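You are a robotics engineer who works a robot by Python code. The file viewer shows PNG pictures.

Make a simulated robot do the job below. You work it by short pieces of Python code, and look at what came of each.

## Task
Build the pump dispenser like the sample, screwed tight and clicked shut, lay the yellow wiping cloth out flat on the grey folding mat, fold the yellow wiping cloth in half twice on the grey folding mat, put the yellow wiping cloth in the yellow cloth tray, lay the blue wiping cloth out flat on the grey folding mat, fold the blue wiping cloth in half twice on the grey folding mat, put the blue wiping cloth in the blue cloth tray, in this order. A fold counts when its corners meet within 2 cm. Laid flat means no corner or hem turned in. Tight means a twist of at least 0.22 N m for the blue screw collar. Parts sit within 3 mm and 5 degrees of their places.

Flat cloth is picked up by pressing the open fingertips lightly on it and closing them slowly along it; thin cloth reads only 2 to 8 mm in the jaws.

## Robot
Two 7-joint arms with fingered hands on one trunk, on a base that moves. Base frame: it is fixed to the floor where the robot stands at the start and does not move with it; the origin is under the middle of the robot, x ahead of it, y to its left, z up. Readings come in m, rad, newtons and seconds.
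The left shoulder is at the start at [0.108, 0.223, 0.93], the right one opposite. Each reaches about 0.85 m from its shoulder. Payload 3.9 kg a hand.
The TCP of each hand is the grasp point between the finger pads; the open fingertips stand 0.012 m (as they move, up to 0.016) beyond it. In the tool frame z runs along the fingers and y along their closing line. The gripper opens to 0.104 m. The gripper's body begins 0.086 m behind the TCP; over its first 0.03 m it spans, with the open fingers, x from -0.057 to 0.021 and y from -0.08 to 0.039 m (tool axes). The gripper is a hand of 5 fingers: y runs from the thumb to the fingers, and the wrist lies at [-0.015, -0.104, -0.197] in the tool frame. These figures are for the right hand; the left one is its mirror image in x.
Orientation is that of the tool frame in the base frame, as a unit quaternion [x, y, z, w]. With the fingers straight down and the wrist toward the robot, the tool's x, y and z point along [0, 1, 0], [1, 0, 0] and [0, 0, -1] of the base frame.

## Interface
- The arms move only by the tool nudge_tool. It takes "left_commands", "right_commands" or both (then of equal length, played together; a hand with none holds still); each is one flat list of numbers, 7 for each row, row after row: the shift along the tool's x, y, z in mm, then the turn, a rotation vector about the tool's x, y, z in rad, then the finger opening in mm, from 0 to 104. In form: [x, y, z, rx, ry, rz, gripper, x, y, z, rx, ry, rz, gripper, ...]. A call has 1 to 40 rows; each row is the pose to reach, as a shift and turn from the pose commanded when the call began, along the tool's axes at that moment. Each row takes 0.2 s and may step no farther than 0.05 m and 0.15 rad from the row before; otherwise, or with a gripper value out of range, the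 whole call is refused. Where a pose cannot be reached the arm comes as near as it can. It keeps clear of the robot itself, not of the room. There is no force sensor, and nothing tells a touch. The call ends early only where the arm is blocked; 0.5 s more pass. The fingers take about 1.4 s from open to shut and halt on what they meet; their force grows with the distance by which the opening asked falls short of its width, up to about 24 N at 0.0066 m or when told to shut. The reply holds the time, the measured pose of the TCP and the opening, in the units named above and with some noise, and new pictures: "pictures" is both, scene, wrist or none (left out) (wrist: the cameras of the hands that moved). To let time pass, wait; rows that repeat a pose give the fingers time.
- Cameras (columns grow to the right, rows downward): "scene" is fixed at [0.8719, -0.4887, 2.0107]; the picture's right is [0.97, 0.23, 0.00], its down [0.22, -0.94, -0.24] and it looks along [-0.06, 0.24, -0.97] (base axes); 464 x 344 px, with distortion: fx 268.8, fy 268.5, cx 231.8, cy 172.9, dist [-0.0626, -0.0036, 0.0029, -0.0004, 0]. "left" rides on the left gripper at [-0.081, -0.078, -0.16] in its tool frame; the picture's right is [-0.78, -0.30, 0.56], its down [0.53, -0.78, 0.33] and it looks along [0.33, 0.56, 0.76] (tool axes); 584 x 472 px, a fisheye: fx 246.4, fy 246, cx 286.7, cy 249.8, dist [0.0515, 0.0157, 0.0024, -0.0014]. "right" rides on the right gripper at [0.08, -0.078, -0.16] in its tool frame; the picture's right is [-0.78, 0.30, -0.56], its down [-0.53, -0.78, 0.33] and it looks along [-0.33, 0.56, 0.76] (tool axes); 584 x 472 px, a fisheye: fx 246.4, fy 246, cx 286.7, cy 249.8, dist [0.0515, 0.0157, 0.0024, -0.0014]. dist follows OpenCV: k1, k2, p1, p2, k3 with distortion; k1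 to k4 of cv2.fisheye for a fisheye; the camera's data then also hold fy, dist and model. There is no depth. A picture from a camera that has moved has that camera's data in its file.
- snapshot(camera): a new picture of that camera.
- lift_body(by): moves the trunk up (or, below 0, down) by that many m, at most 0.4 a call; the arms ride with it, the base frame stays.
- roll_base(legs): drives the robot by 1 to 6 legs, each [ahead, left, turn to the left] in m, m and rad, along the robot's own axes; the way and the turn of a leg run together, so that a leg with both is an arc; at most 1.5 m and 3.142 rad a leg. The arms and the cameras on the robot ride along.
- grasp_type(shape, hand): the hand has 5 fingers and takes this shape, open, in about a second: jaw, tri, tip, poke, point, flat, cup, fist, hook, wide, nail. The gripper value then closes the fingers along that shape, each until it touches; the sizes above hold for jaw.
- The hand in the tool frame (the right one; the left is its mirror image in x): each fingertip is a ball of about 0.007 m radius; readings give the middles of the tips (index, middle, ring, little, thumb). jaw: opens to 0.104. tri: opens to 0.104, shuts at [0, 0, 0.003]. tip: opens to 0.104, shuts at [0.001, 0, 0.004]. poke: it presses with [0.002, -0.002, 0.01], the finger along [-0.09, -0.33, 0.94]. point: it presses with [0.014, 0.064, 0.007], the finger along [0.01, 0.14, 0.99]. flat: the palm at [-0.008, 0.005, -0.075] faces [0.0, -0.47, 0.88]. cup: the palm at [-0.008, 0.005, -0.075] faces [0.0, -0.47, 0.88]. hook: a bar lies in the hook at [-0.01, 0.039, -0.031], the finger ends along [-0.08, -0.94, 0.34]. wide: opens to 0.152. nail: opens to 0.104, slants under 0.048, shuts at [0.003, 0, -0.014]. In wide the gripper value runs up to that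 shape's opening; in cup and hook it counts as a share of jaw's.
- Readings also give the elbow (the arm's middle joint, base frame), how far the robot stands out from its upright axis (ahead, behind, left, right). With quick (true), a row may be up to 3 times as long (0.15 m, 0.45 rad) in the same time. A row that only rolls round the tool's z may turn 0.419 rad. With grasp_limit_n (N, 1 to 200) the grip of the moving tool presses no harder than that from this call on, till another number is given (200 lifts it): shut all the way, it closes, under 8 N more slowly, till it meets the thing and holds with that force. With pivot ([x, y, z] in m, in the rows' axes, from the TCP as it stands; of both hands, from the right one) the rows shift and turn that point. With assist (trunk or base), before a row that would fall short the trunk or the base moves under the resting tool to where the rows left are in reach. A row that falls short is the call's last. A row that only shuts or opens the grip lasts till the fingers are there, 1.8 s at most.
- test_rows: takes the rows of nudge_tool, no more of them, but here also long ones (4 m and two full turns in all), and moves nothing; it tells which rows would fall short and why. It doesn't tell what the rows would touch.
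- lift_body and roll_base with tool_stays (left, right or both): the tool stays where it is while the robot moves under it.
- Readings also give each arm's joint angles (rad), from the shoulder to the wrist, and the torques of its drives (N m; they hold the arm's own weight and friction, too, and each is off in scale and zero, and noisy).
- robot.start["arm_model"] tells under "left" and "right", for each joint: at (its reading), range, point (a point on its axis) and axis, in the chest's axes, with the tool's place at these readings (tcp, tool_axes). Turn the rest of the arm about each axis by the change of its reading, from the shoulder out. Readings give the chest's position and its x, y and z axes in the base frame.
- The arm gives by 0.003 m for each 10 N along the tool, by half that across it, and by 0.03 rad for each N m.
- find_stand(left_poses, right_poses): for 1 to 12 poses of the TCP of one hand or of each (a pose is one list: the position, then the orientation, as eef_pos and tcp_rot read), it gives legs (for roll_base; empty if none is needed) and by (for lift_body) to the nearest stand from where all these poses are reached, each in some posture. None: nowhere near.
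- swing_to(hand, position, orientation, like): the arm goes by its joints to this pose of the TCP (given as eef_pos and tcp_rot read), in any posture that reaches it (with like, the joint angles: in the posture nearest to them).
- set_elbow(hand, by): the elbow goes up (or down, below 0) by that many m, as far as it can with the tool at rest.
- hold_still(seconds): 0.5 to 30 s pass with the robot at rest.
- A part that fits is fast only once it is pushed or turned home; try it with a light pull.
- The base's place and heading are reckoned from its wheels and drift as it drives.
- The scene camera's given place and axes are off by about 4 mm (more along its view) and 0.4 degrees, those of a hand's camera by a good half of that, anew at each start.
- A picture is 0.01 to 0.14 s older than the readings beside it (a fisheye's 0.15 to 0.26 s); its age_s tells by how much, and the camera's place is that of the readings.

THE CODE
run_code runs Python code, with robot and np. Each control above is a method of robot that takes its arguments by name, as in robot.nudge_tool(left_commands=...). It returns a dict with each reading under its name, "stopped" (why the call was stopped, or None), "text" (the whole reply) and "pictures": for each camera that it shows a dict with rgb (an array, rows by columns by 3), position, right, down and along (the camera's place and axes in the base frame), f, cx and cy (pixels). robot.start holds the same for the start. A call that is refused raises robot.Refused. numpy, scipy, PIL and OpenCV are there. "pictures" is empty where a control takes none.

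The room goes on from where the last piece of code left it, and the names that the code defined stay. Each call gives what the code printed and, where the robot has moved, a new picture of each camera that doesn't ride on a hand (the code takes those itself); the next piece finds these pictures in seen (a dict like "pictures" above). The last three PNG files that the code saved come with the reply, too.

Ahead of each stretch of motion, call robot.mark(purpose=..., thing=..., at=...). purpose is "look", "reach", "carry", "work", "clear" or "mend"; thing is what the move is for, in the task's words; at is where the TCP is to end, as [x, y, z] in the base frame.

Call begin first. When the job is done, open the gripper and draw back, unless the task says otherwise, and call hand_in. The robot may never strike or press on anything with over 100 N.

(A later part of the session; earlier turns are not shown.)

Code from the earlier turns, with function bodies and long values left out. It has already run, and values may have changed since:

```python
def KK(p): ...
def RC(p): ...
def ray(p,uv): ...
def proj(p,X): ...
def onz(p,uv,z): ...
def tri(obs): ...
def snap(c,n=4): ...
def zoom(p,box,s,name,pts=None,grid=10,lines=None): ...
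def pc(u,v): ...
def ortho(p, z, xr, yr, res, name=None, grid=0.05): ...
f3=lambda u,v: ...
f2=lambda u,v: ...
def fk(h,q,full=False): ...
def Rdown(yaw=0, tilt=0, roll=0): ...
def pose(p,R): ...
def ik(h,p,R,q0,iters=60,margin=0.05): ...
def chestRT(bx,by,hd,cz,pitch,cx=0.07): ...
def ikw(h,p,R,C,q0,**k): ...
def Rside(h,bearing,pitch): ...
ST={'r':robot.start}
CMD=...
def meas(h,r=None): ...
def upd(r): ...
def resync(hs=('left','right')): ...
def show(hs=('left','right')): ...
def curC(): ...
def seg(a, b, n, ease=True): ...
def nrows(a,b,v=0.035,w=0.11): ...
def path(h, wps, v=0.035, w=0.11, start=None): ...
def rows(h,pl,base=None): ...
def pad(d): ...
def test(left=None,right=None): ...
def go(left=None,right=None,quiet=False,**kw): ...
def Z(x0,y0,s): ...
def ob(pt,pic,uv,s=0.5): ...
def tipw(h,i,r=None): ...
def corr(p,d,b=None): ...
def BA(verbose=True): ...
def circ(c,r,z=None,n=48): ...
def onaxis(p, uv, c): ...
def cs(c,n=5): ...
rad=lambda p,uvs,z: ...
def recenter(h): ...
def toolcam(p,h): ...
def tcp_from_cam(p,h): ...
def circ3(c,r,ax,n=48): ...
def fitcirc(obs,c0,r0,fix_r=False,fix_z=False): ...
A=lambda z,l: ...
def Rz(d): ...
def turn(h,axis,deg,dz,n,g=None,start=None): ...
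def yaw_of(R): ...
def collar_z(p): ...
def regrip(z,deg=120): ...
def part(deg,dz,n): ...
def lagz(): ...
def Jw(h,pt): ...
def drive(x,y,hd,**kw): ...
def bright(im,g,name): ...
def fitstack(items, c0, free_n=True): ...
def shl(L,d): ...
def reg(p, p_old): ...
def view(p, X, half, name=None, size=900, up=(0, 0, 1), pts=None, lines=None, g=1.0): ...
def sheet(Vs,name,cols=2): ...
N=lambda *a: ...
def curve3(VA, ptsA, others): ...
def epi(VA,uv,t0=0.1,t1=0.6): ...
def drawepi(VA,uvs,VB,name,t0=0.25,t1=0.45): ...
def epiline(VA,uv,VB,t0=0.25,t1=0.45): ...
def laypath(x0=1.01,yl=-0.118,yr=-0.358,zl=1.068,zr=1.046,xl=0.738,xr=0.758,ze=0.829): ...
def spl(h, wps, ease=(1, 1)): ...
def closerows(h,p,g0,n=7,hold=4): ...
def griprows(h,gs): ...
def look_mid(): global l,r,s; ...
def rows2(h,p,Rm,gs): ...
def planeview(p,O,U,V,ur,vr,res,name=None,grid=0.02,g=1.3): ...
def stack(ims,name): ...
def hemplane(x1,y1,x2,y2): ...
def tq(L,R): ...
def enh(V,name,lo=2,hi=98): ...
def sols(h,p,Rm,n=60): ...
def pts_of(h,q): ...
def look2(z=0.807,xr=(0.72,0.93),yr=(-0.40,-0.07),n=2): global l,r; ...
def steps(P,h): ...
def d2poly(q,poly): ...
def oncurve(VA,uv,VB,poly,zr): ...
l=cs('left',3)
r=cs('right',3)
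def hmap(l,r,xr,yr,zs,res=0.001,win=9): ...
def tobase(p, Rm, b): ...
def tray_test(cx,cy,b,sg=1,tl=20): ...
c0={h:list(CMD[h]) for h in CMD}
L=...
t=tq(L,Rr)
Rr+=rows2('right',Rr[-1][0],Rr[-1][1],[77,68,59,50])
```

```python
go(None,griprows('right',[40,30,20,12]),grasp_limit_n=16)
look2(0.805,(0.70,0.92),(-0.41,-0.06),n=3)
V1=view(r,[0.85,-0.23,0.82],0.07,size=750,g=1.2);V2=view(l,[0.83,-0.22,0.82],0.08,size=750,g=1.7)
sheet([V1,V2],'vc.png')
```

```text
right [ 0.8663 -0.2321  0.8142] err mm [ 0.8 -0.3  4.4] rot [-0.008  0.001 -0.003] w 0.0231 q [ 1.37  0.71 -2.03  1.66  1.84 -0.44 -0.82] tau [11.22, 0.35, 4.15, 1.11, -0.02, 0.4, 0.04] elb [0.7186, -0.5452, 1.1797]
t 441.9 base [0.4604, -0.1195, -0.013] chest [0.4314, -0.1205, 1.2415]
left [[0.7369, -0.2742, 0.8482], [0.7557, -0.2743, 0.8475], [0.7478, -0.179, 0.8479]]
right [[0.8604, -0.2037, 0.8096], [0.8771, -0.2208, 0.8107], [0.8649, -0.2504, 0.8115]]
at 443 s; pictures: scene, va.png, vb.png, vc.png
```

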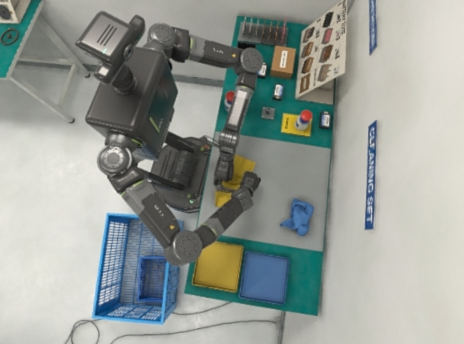

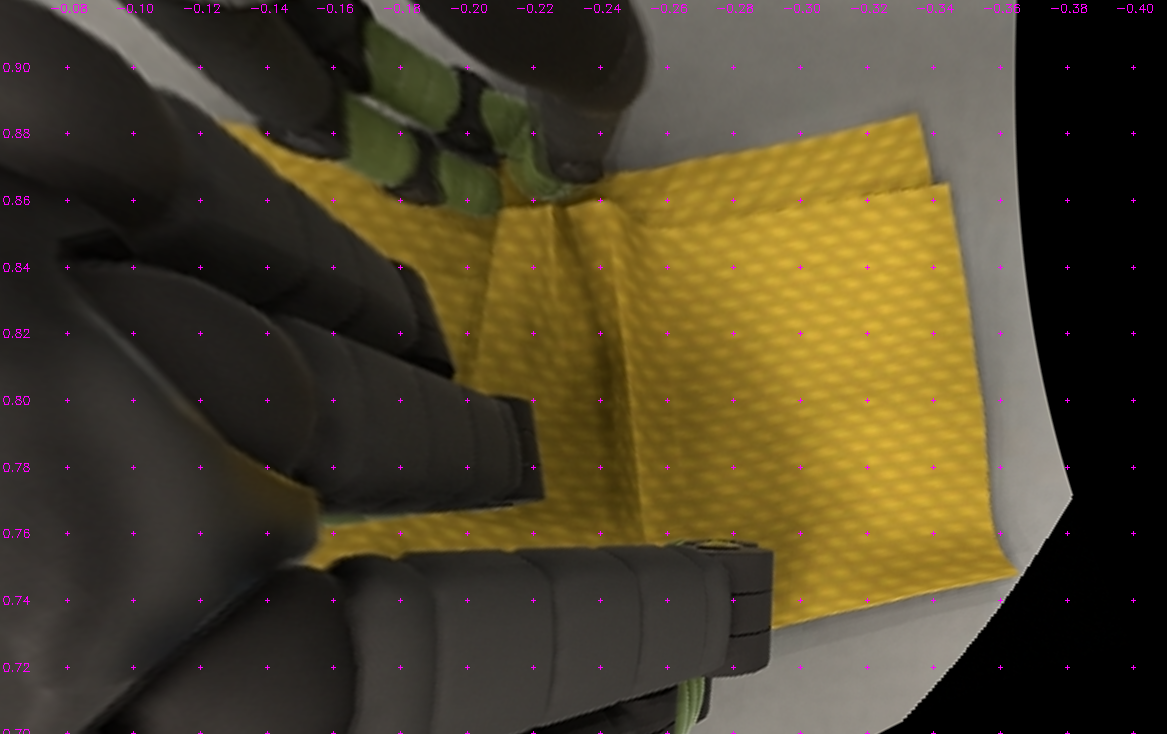

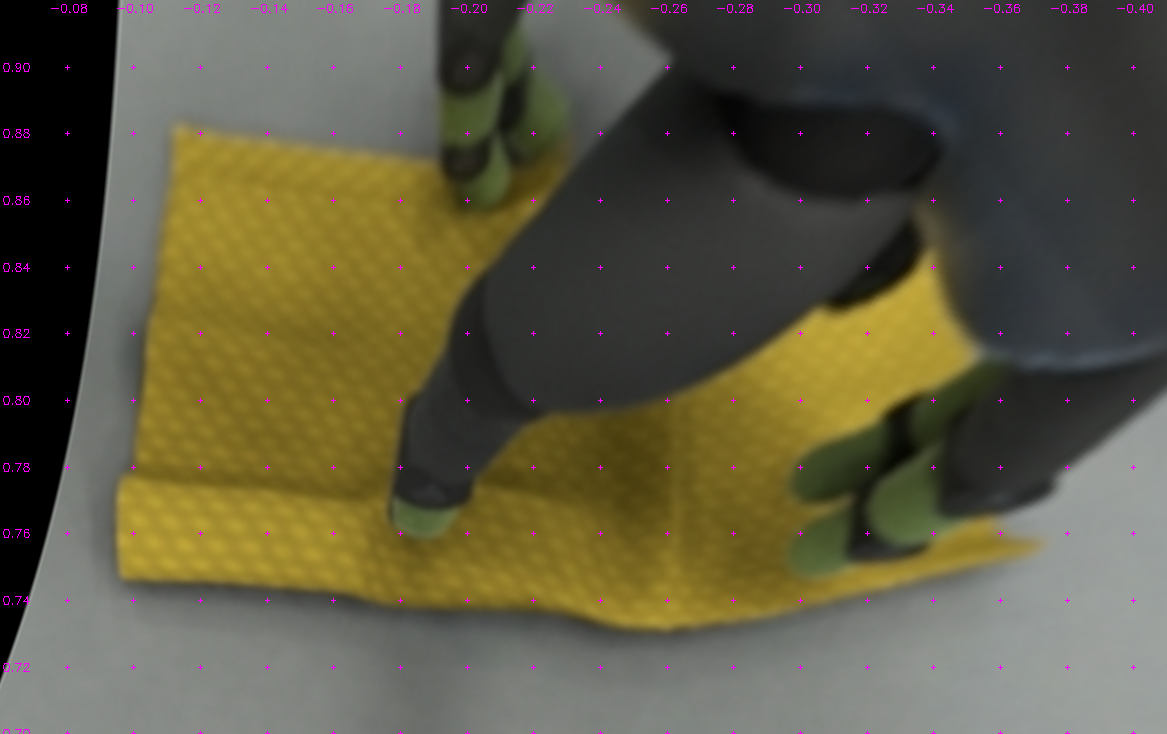

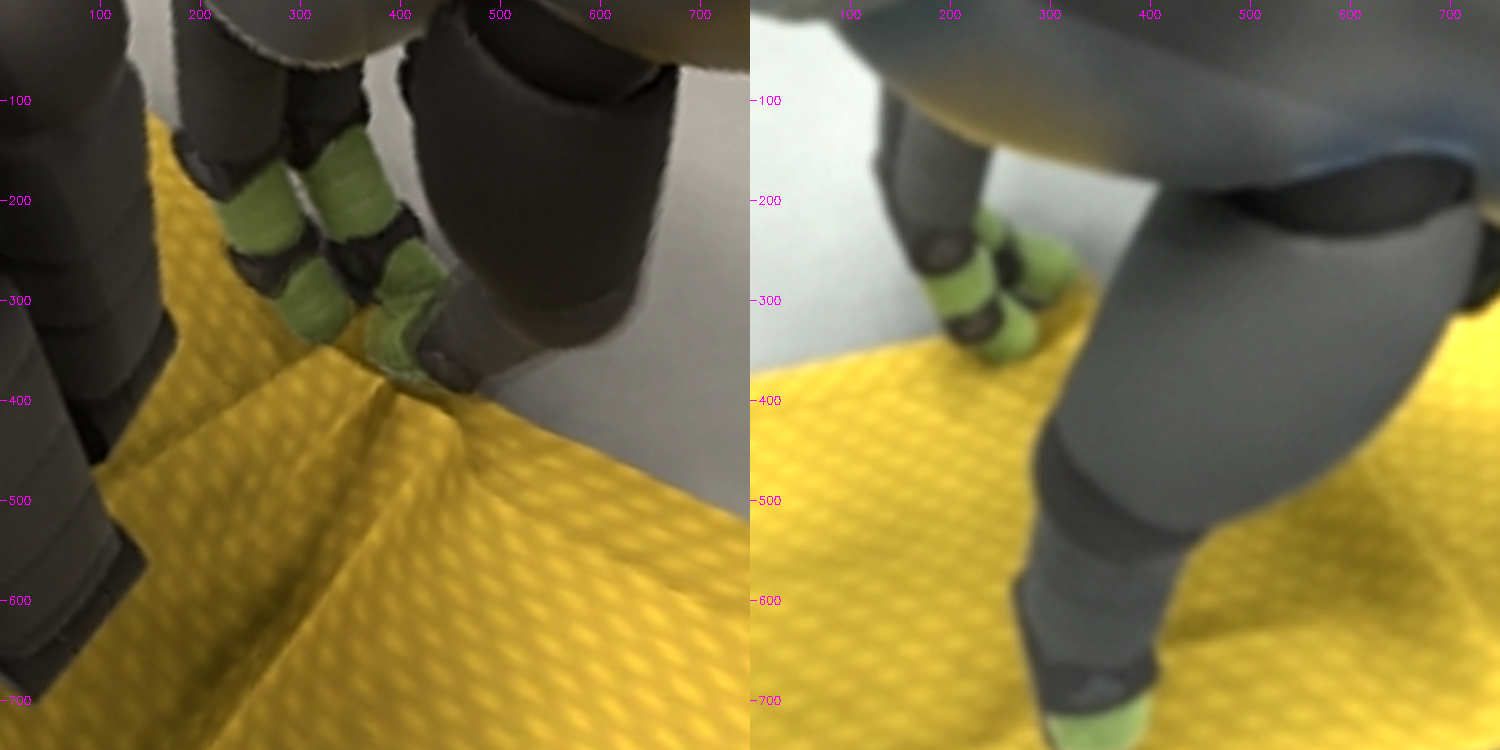

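```python
Rr=spl('right',[([0.8655,-0.2305,0.8135],None,12,2),([0.8655,-0.2305,0.8155],None,12,2),(None,None,12,2)])
go(None,Rr,grasp_limit_n=16)
look2(0.805,(0.70,0.92),(-0.41,-0.06),n=3)
V1=view(r,[0.85,-0.23,0.82],0.07,size=750,g=1.2);V2=view(l,[0.83,-0.22,0.82],0.08,size=750,g=1.7)
sheet([V1,V2],'vc.png')
```

```text
right [ 0.8657 -0.2292  0.816 ] err mm [0.2 1.3 0.5] rot [-0.004  0.001  0.003] w 0.0078 q [ 1.38  0.71 -2.03  1.67  1.84 -0.44 -0.81] tau [14.34, 1.66, 6.8, 1.32, 0.24, 0.55, 0.06] elb [0.7208, -0.5425, 1.1809]
t 444.3 base [0.4604, -0.1194, -0.011] chest [0.4319, -0.1205, 1.2419]
left [[0.7375, -0.2745, 0.8487], [0.7563, -0.2746, 0.8479], [0.7482, -0.1793, 0.8483]]
right [[0.8599, -0.2101, 0.8116], [0.8756, -0.2261, 0.8126], [0.864, -0.2373, 0.8144]]
at 444 s; pictures: scene, va.png, vb.png, vc.png
```

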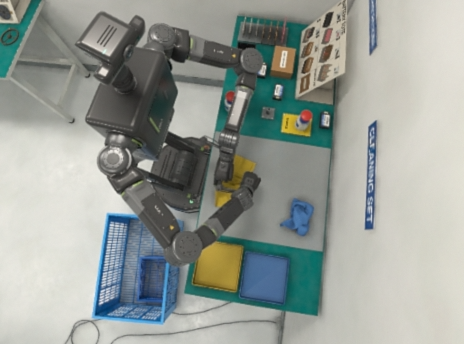

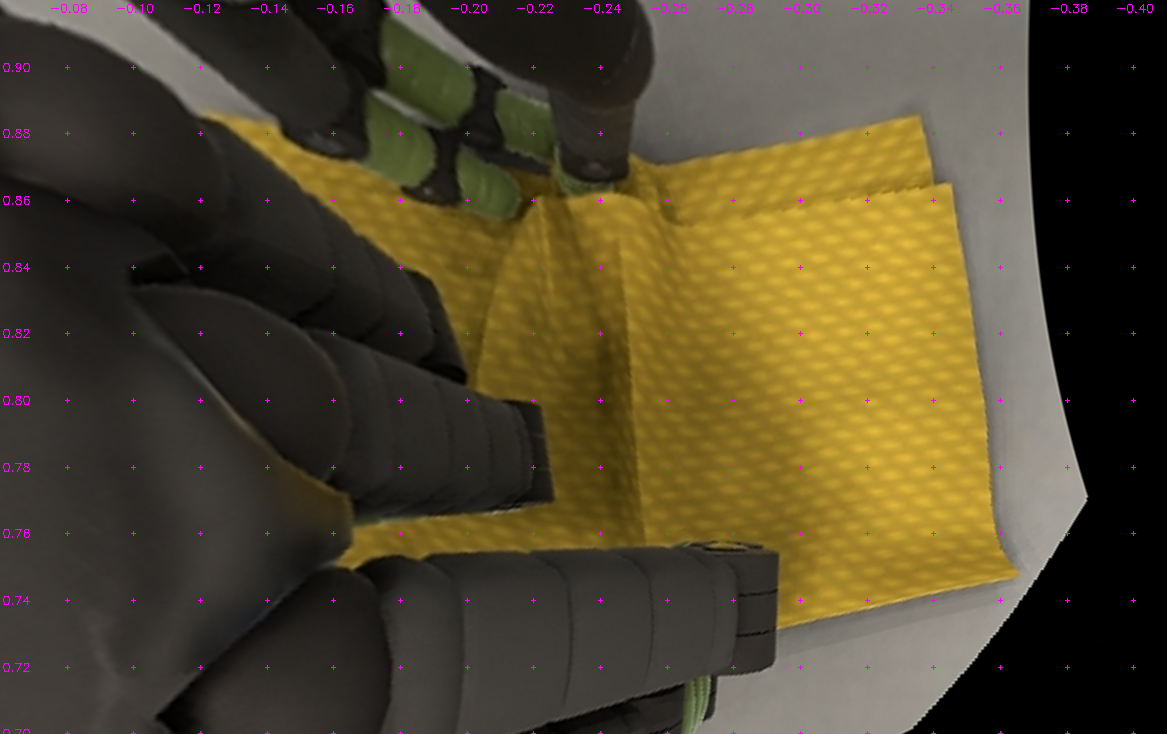

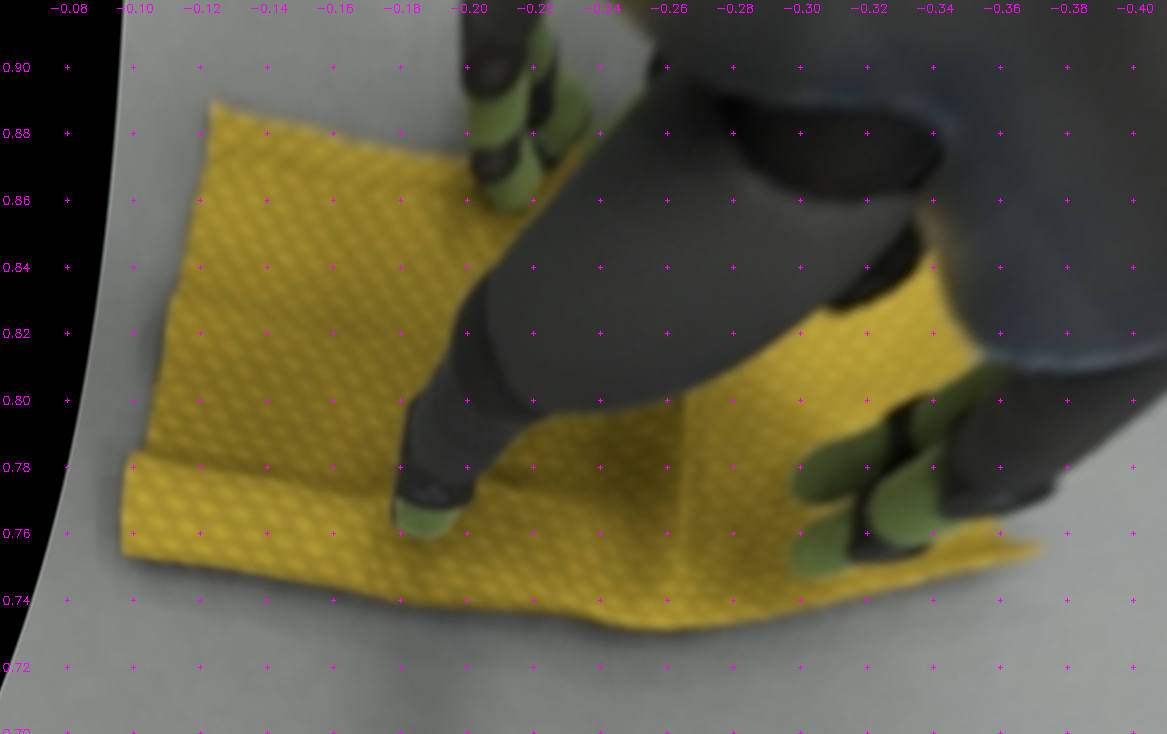

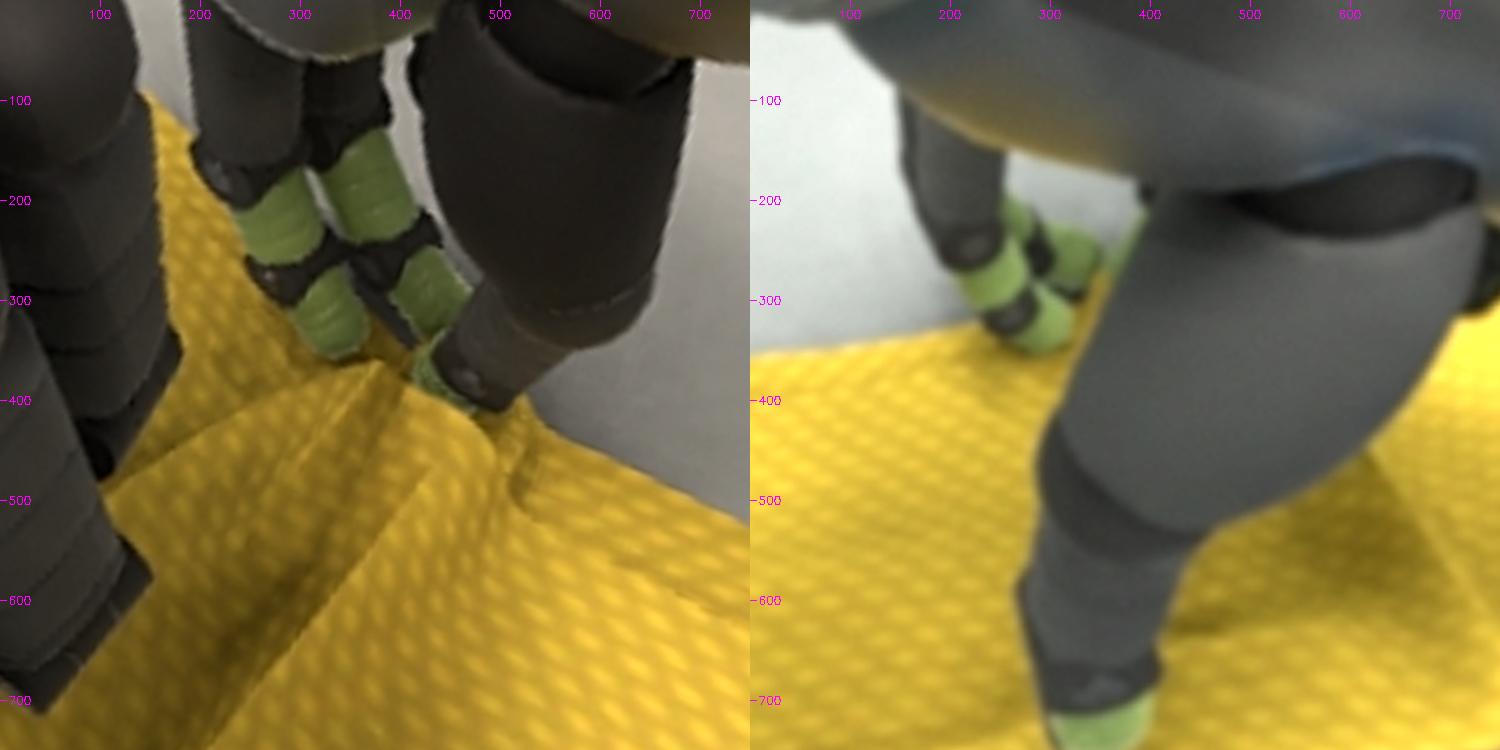

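```python
Rr=spl('right',[([0.8655,-0.2305,0.826],None,18,2),([0.868,-0.2305,0.852],Rdown(90,0,0),56,5)])
go(None,Rr,grasp_limit_n=16)
look2(0.805,(0.70,0.92),(-0.41,-0.06),n=3)
V1=view(r,[0.85,-0.23,0.815],0.06,size=750,g=1.2);V2=view(l,[0.83,-0.22,0.82],0.08,size=750,g=1.7)
sheet([V1,V2],'vc.png')
```

```text
right [ 0.869  -0.2311  0.8516] err mm [ 1.  -0.6 -0.4] rot [0.    0.004 0.   ] w 0.0545 q [ 1.39  0.72 -1.94  1.64  1.98 -0.62 -0.99] tau [15.48, 1.43, 7.24, 1.57, 0.34, 0.57, 0.11] elb [0.7202, -0.5512, 1.1912]
t 446.3 base [0.4604, -0.1194, -0.011] chest [0.4321, -0.121, 1.2455]
left [[0.7376, -0.2744, 0.8483], [0.7564, -0.2745, 0.8475], [0.7483, -0.1792, 0.8479]]
right [[0.8605, -0.1959, 0.8477], [0.877, -0.1961, 0.8475], [0.8685, -0.2667, 0.8483]]
at 446 s; pictures: scene, va.png, vb.png, vc.png
```

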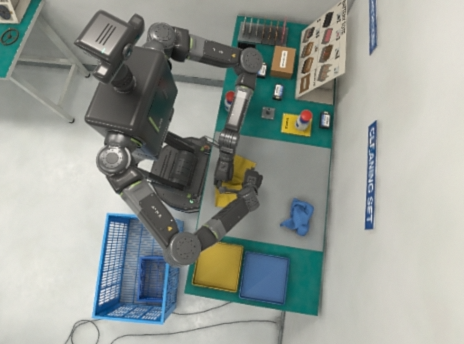

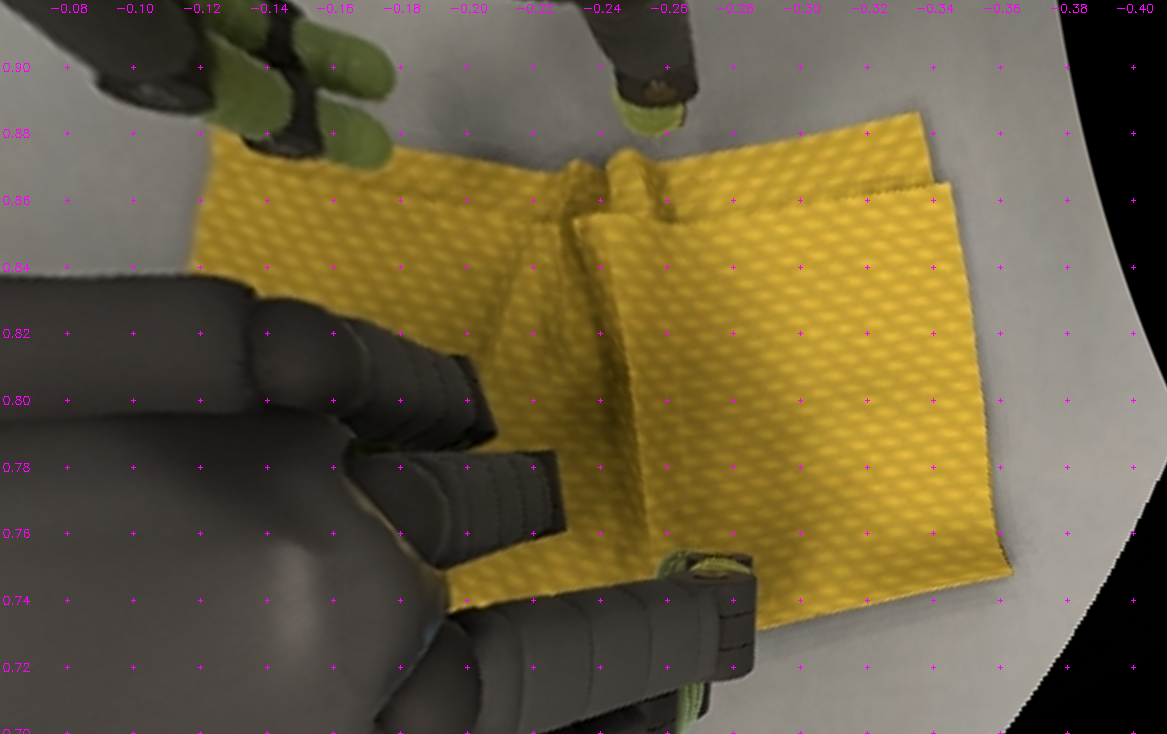

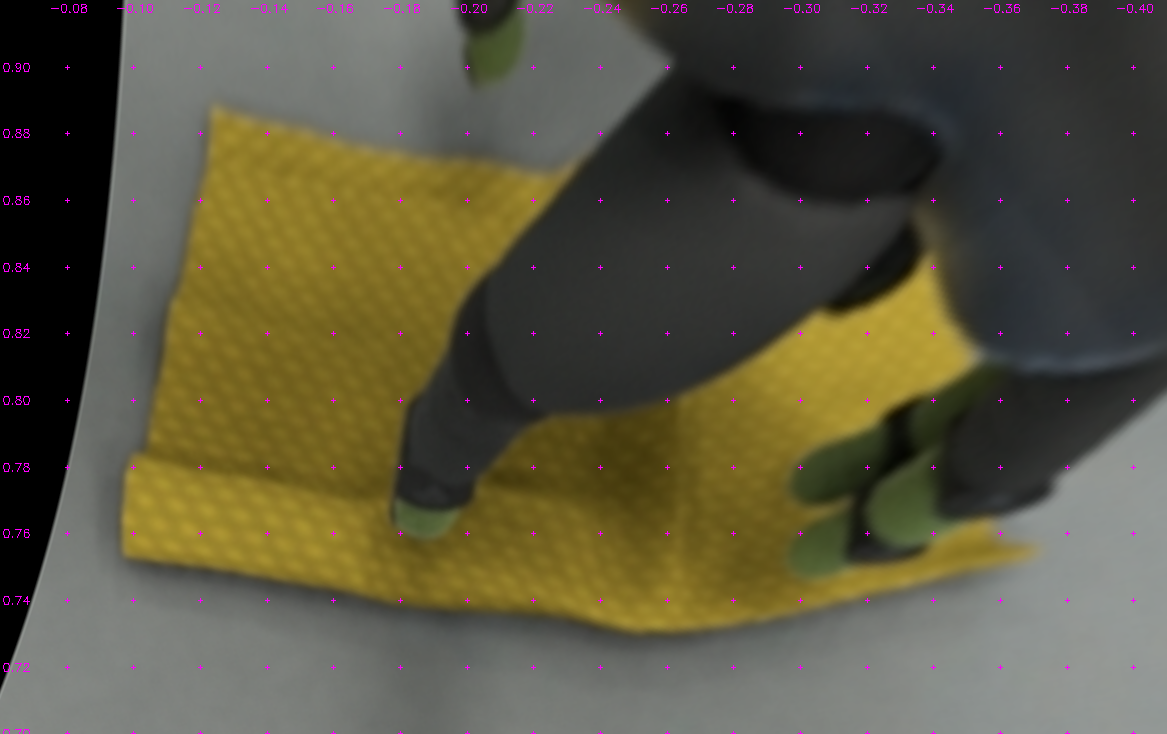

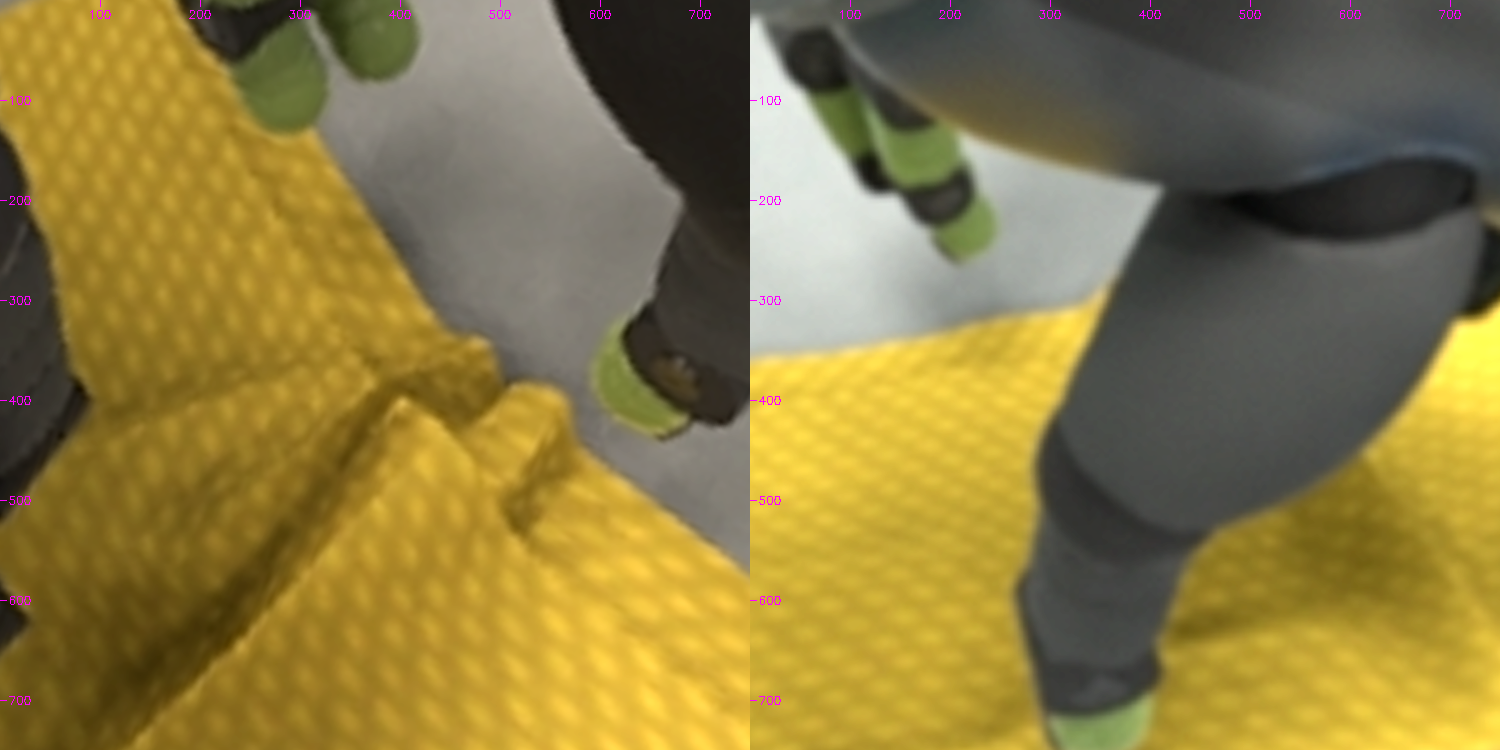

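```python
robot.mark(purpose='work',thing='yellow wiping cloth',at=[0.858,-0.319,0.812])
upd(robot.grasp_type(shape='tip',hand='right'));CMD['right'][2]=104
print(ST['r']['right_fingertips'])
L=spl('left',[([0.765,-0.17,0.860],None,45,4),([0.845,-0.134,0.842],Rdown(-96),6,5),([0.849,-0.133,0.8105],None,6,4),(None,None,6,1)])
Rr=spl('right',[([0.862,-0.29,0.858],None,50,4),([0.846,-0.324,0.842],Rdown(95),6,5),([0.845,-0.325,0.813],None,6,4),(None,None,6,1)])
c0={h:list(CMD[h]) for h in CMD}
CMD['left']=list(L[-1]);CMD['right']=list(Rr[-1])
L+=spl('left',[([0.859,-0.135,0.8105],None,6,4)])
Rr+=spl('right',[([0.862,-0.318,0.813],None,6,4)])
for h in c0: CMD[h]=c0[h]
print(steps(L,'left'),steps(Rr,'right'));t=tq(L,Rr);print(t)
if t.startswith('every'):
    go(L,Rr)
    look2(0.805,(0.70,0.92),(-0.41,-0.06),n=3)
    s=cs('scene',4);ortho(s,0.805,(0.68,0.96),(-0.43,-0.04),0.0005,'vc.png',grid=0.02)
```

```text
[[0.0008, 0.0575, 0.0022], [-0.0089, -0.003, -0.0464], [-0.0252, -0.0067, -0.0558], [-0.0357, -0.0085, -0.0612], [0.0001, -0.0585, 0.0021]]
(np.float64(0.02355149589820142), 0.01746724071835995) (np.float64(0.018308032441415156), 0.01745329251994337)
every row is in reach
left [ 0.8576 -0.1389  0.8157] err mm [-1.4 -3.9  5.2] rot [-0.006  0.002 -0.001] w 0.0054 q [ 1.18  0.42 -1.74  1.49  1.7  -0.7  -0.8 ] tau [13.61, 1.2, 5.09, 0.8, -0.34, 0.61, -0.09] elb [0.7574, 0.2172, 1.1195]
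right [ 0.8609 -0.3171  0.8143] err mm [-1.1  0.9  1.3] rot [-0.     0.002  0.003] w 0.0033 q [ 1.27  0.86 -1.86  1.53  2.12 -0.77 -1.4 ] tau [13.45, 3.11, 6.21, 0.92, 0.07, 0.57, -0.02] elb [0.6838, -0.5836, 1.1702]
t 451.4 base [0.4603, -0.1194, -0.011] chest [0.4295, -0.1213, 1.2431]
left [[0.8479, -0.1495, 0.8121], [0.8657, -0.1504, 0.8116], [0.8572, -0.129, 0.8126]]
right [[0.8584, -0.3106, 0.8108], [0.8691, -0.3204, 0.8664], [0.8595, -0.3241, 0.8119]]
at 451 s; pictures: scene, va.png, vb.png, vc.png
```

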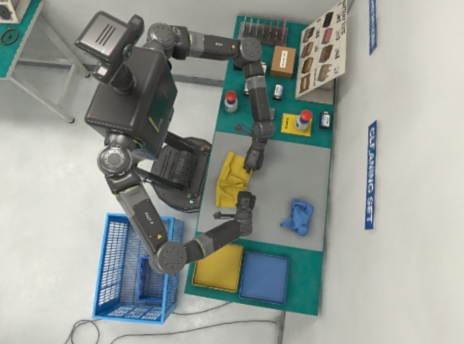

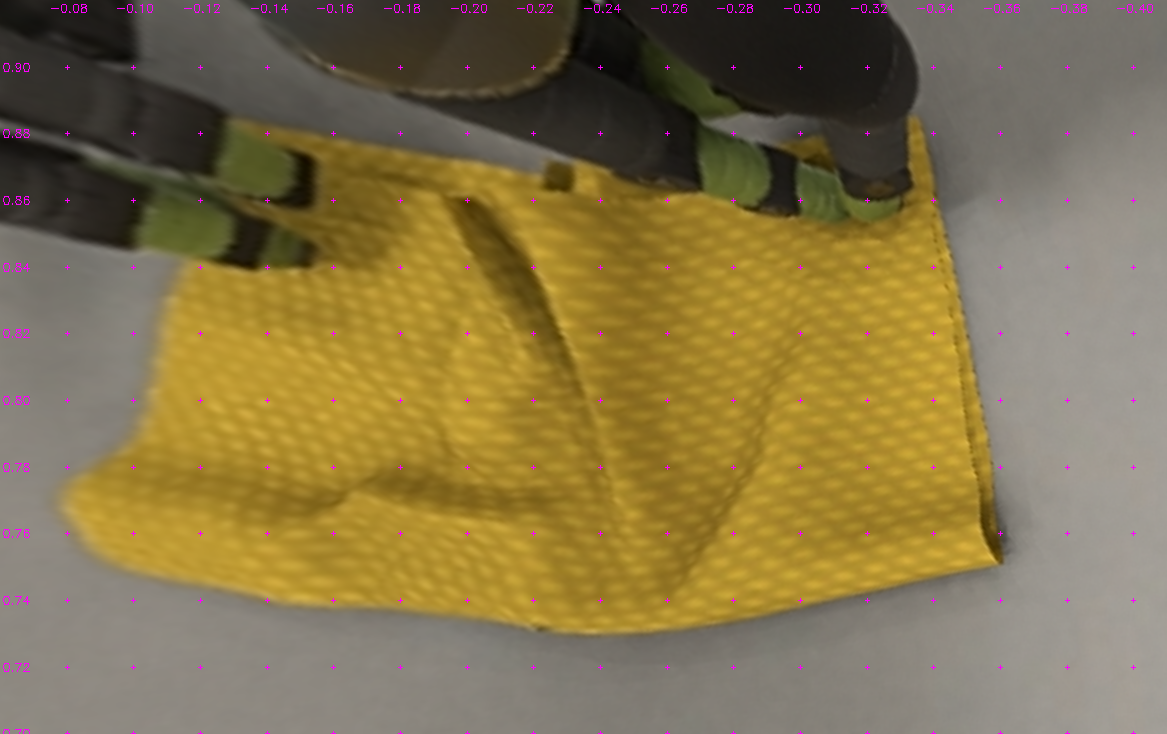

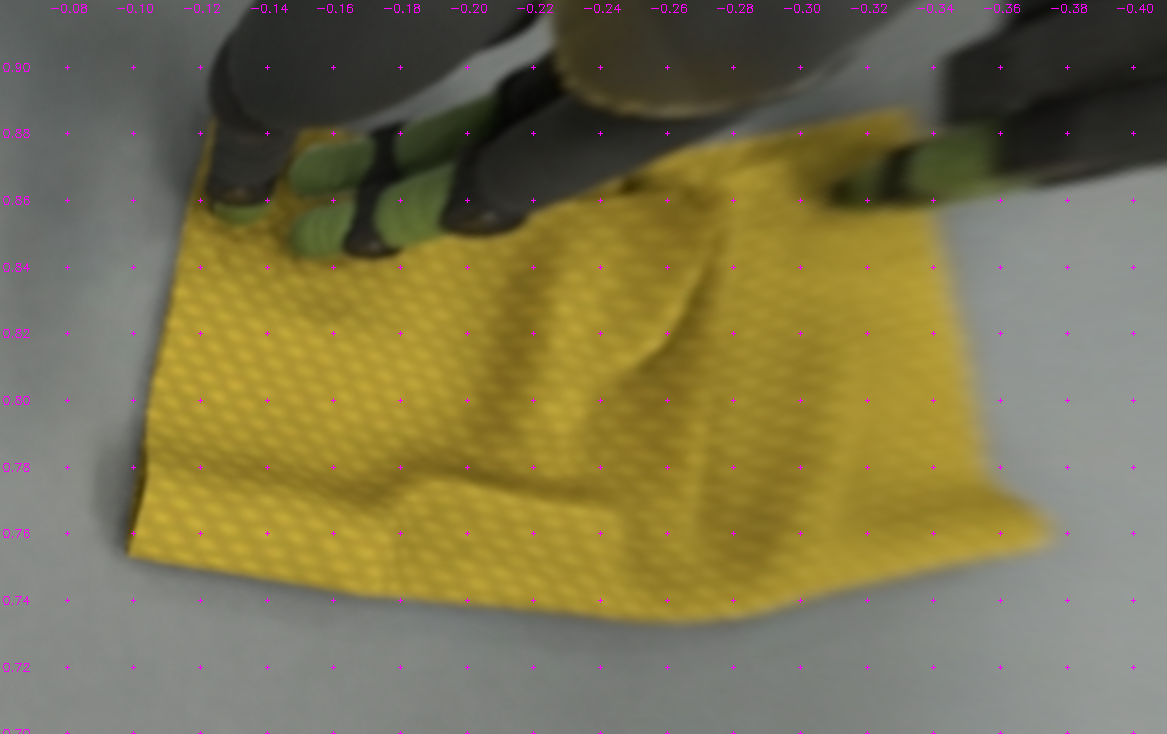

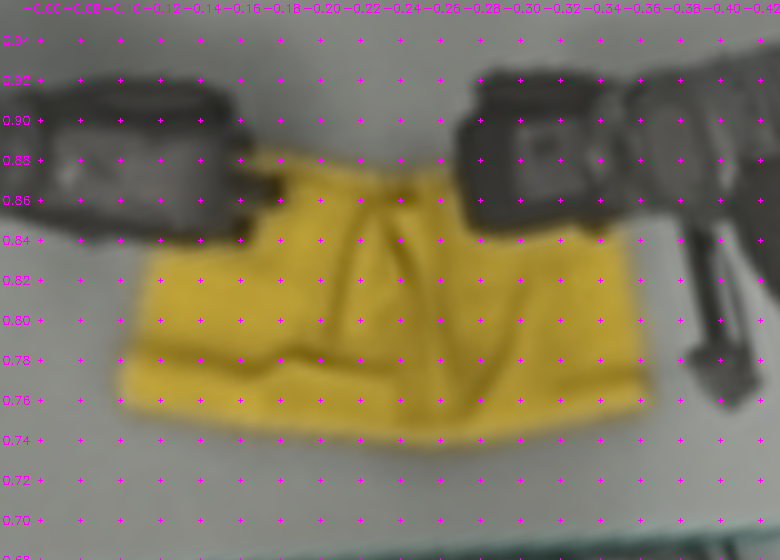

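```python
robot.mark(purpose='reach',thing='yellow wiping cloth',at=[0.868,-0.236,0.846])
L=spl('left',[([0.857,-0.134,0.834],None,6,2),([0.79,-0.155,0.862],None,30,4),([0.748,-0.225,0.848],Rdown(-90,0),58,5)])
Rr=spl('right',[([0.863,-0.318,0.836],None,6,2),([0.872,-0.29,0.860],None,20,4),([0.872,-0.236,0.852],Rdown(90,0),34,5)])
print(steps(L,'left'),steps(Rr,'right'));t=tq(L,Rr);print(t)
if t.startswith('every'):
    go(L,Rr)
    look2(0.805,(0.70,0.92),(-0.41,-0.06),n=3)
    V1=view(r,[0.855,-0.235,0.815],0.05,size=750,g=1.2);V2=view(l,[0.83,-0.22,0.82],0.08,size=750,g=1.7)
    sheet([V1,V2],'vc.png')
```

```text
(np.float64(0.02380113240947301), 0.020943951023932025) (np.float64(0.013187735829386078), 0.01745329251994337)
every row is in reach
left [ 0.7472 -0.23    0.8506] err mm [-0.8 -5.   2.6] rot [-0.     0.008  0.002] w 0.0565 q [ 1.2   0.27 -1.8   1.83  1.05 -0.72  0.12] tau [12.39, -0.33, 6.91, 3.38, -0.13, 0.95, 0.14] elb [0.7665, 0.1698, 1.1224]
right [ 0.8723 -0.2363  0.8514] err mm [ 0.3 -0.3 -0.6] rot [-0.002  0.002  0.   ] w 0.0343 q [ 1.4   0.73 -1.94  1.63  2.   -0.64 -1.02] tau [15.43, 1.97, 7.36, 1.42, 0.38, 0.55, 0.09] elb [0.7192, -0.549, 1.19]
t 454.1 base [0.4604, -0.1194, -0.011] chest [0.4315, -0.1213, 1.2421]
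left [[0.7376, -0.2667, 0.8465], [0.7561, -0.2662, 0.846], [0.7469, -0.1927, 0.848]]
right [[0.872, -0.2121, 0.8474], [0.8807, -0.2402, 0.8982], [0.8723, -0.2619, 0.8491]]
at 454 s; pictures: scene, va.png, vb.png, vc.png
```

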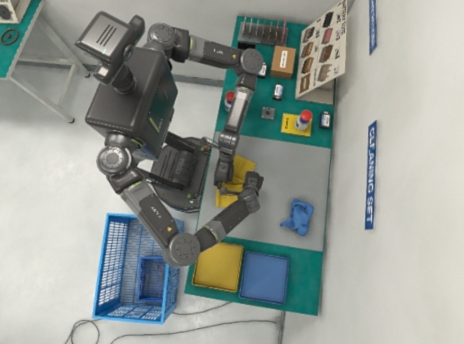

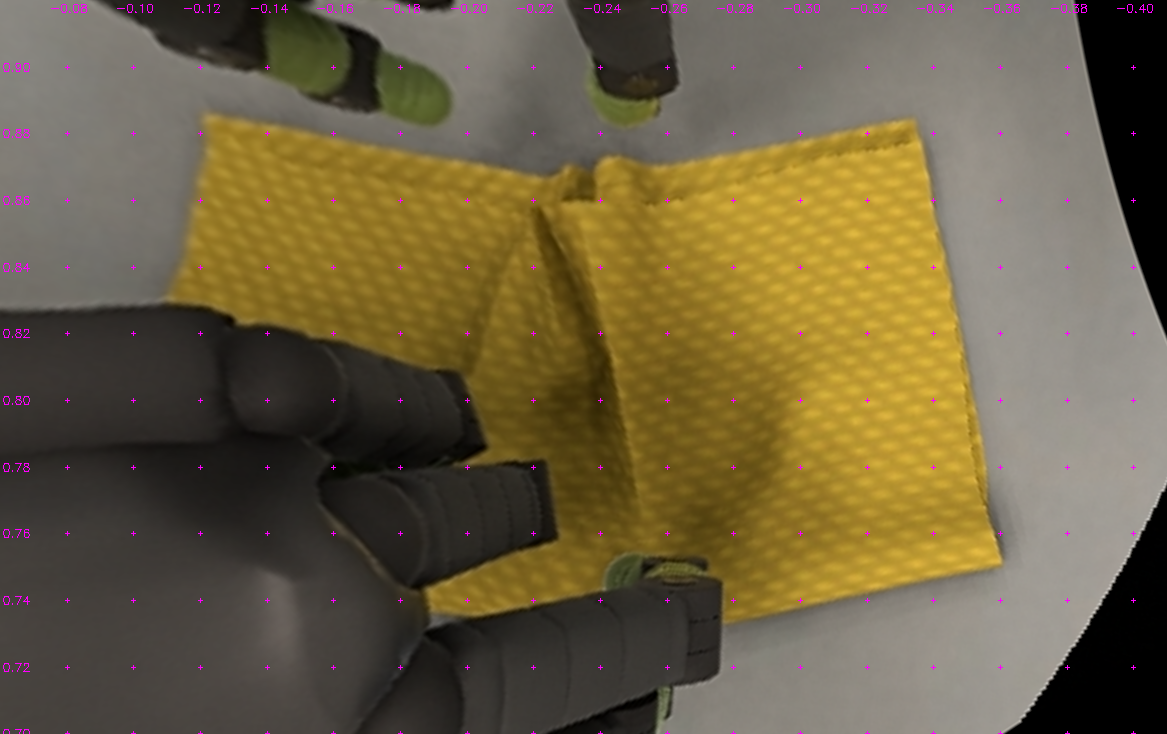

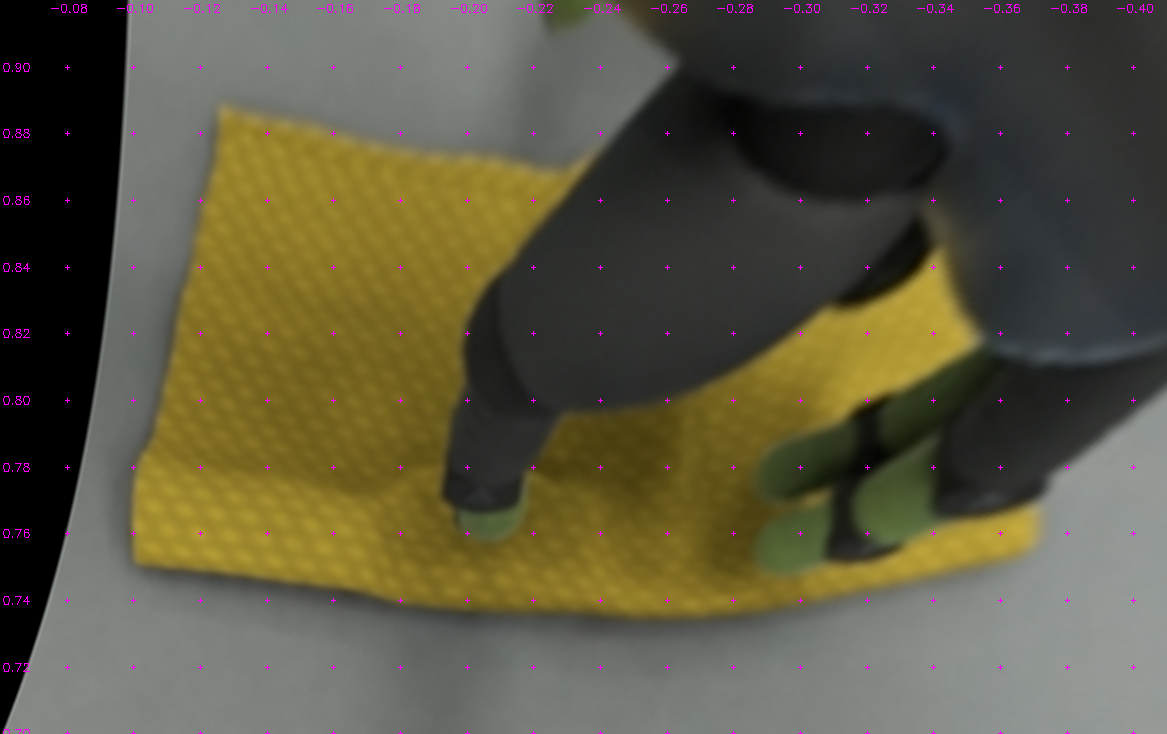

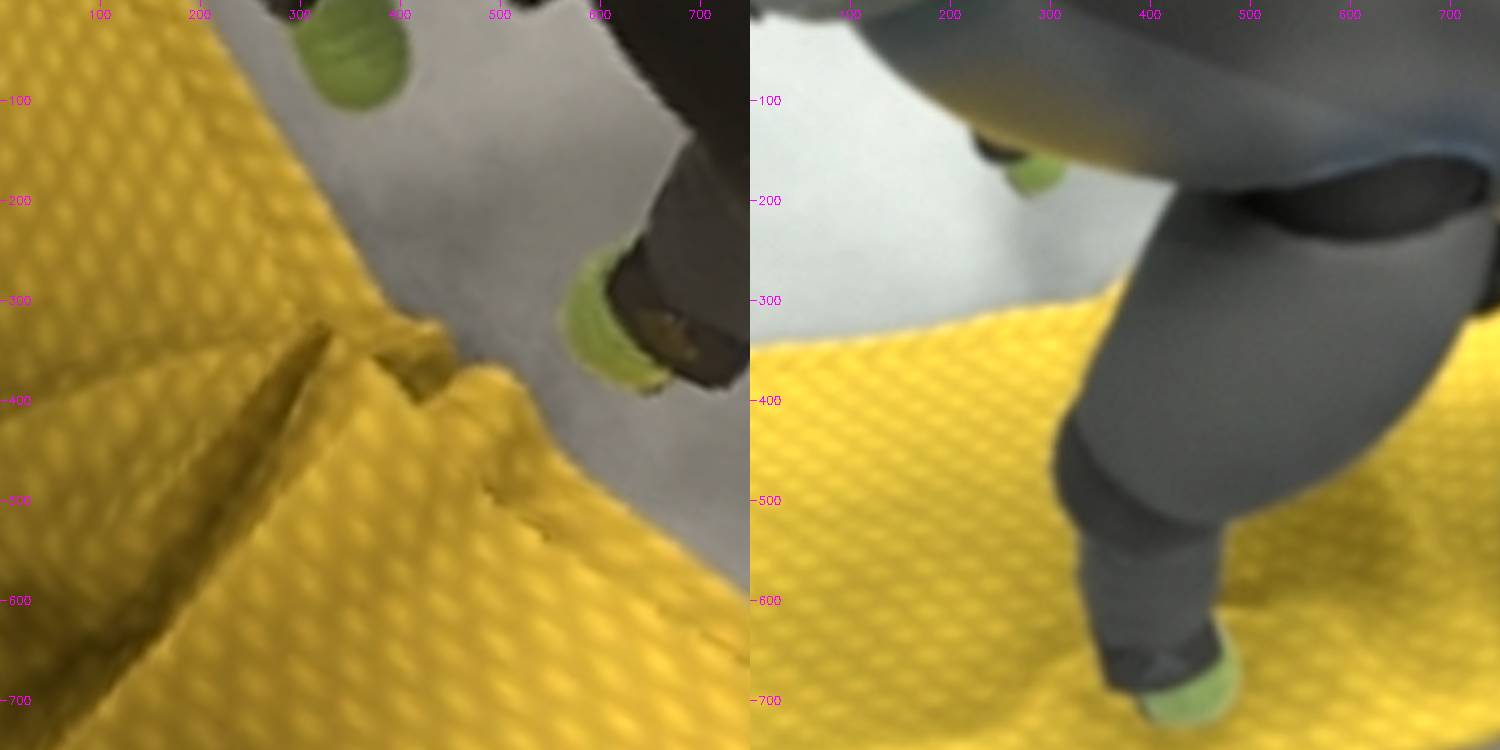

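```python
robot.mark(purpose='work',thing='yellow wiping cloth',at=[0.7435,-0.23,0.811])
L=spl('left',[([0.744,-0.2252,0.822],Rdown(-90,0.3),58,3),([0.744,-0.2252,0.8103],None,58,3)])
L+=rows2('left',L[-1][0],L[-1][1],[49,40,31])
go(L,None,grasp_limit_n=16)
look2(0.805,(0.70,0.92),(-0.41,-0.06),n=3)
```

```text
left [ 0.7452 -0.2281  0.8141] err mm [ 1.2 -2.9  3.8] rot [-0.003  0.008 -0.   ] w 0.0205 q [ 1.13  0.26 -1.84  1.76  1.   -0.65  0.1 ] tau [12.72, -0.45, 6.03, 3.64, -0.05, 0.69, 0.09] elb [0.7586, 0.1677, 1.0989]
t 457.0 base [0.4604, -0.1194, -0.011] chest [0.4313, -0.1211, 1.2421]
left [[0.7365, -0.2422, 0.8108], [0.7547, -0.2429, 0.8121], [0.7441, -0.2188, 0.8136]]
right [[0.8721, -0.2119, 0.8477], [0.8808, -0.24, 0.8985], [0.8724, -0.2617, 0.8494]]
at 457 s; pictures: scene, va.png, vb.png
```

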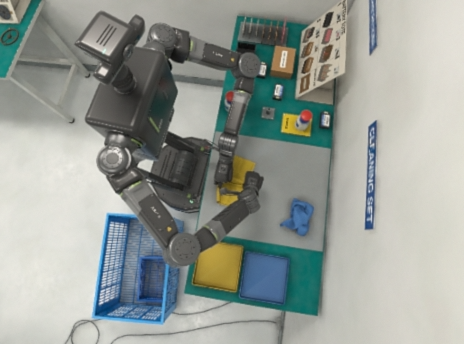

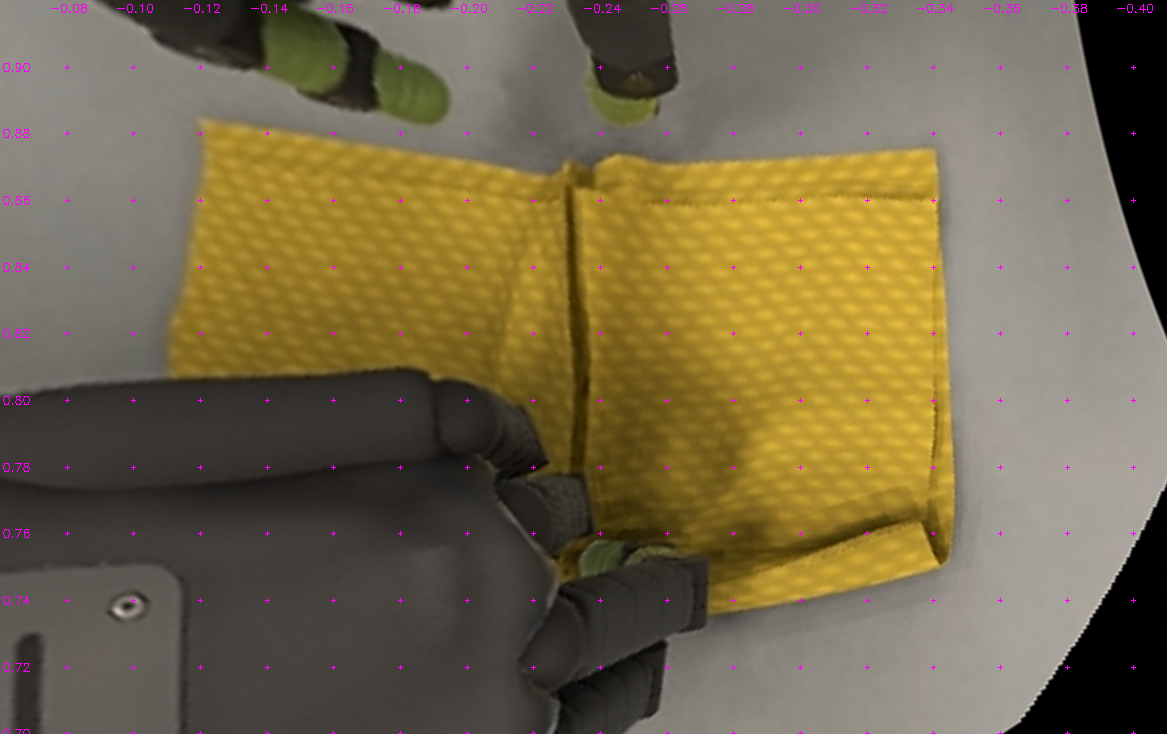

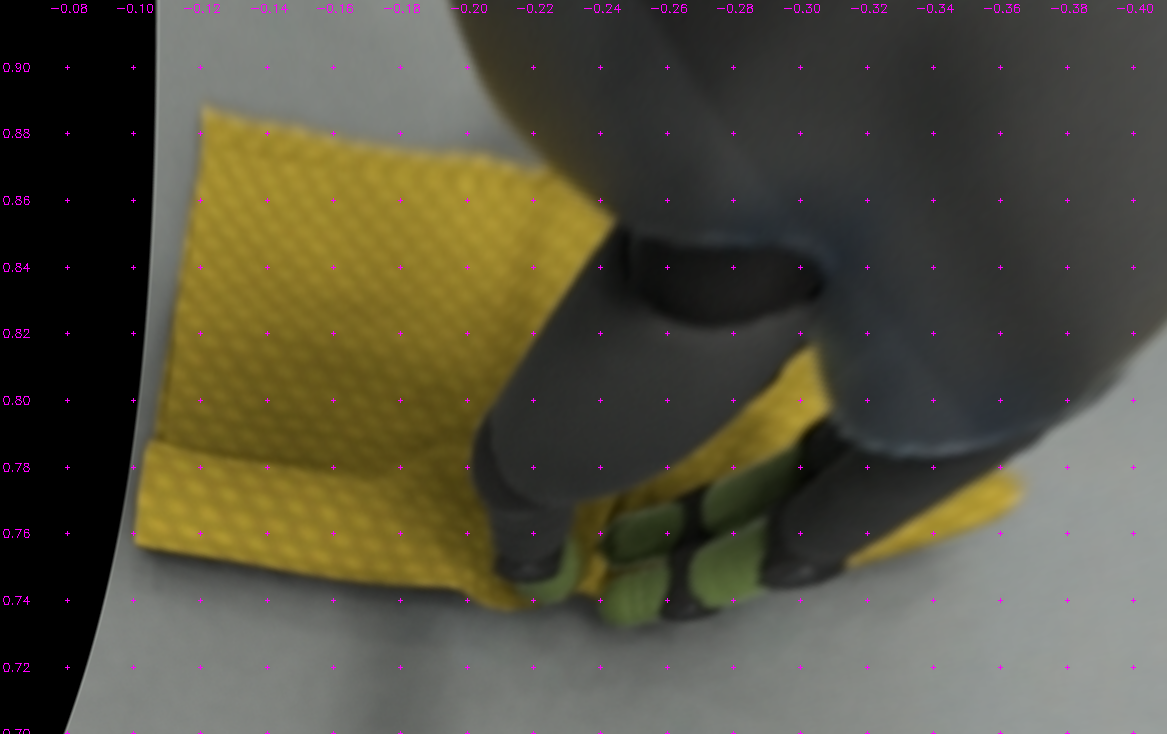

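```python
Rt=Rdown(-90,9)
L=spl('left',[([0.745,-0.2252,0.826],None,31,2),([0.748,-0.2235,0.830],Rt,44,3),([0.748,-0.2235,0.8135],None,44,3),(None,None,44,1)])
c0=list(CMD['left']);CMD['left']=list(L[-1])
L+=spl('left',[([0.746,-0.2455,0.8135],None,44,5)])
CMD['left']=c0
print(steps(L,'left'))
go(L,None,grasp_limit_n=16)
look2(0.805,(0.70,0.92),(-0.41,-0.06),n=3)
```

```text
(np.float64(0.008044114092279814), 0.05061454830783559)
left [ 0.7475 -0.2457  0.8199] err mm [ 1.5 -0.2  6.4] rot [ 0.011 -0.002  0.002] w 0.0447 q [ 1.08  0.29 -1.8   1.75  0.98 -0.52  0.05] tau [9.99, -2.51, 4.43, 2.92, -0.09, 1.28, 0.08] elb [0.7501, 0.1726, 1.087]
t 460.5 base [0.4604, -0.1193, -0.011] chest [0.4301, -0.1183, 1.2433]
left [[0.7389, -0.2747, 0.8204], [0.7563, -0.275, 0.8199], [0.7485, -0.2125, 0.8113]]
right [[0.8725, -0.2106, 0.8476], [0.8812, -0.2387, 0.8984], [0.8728, -0.2604, 0.8493]]
at 461 s; pictures: scene, va.png, vb.png
```

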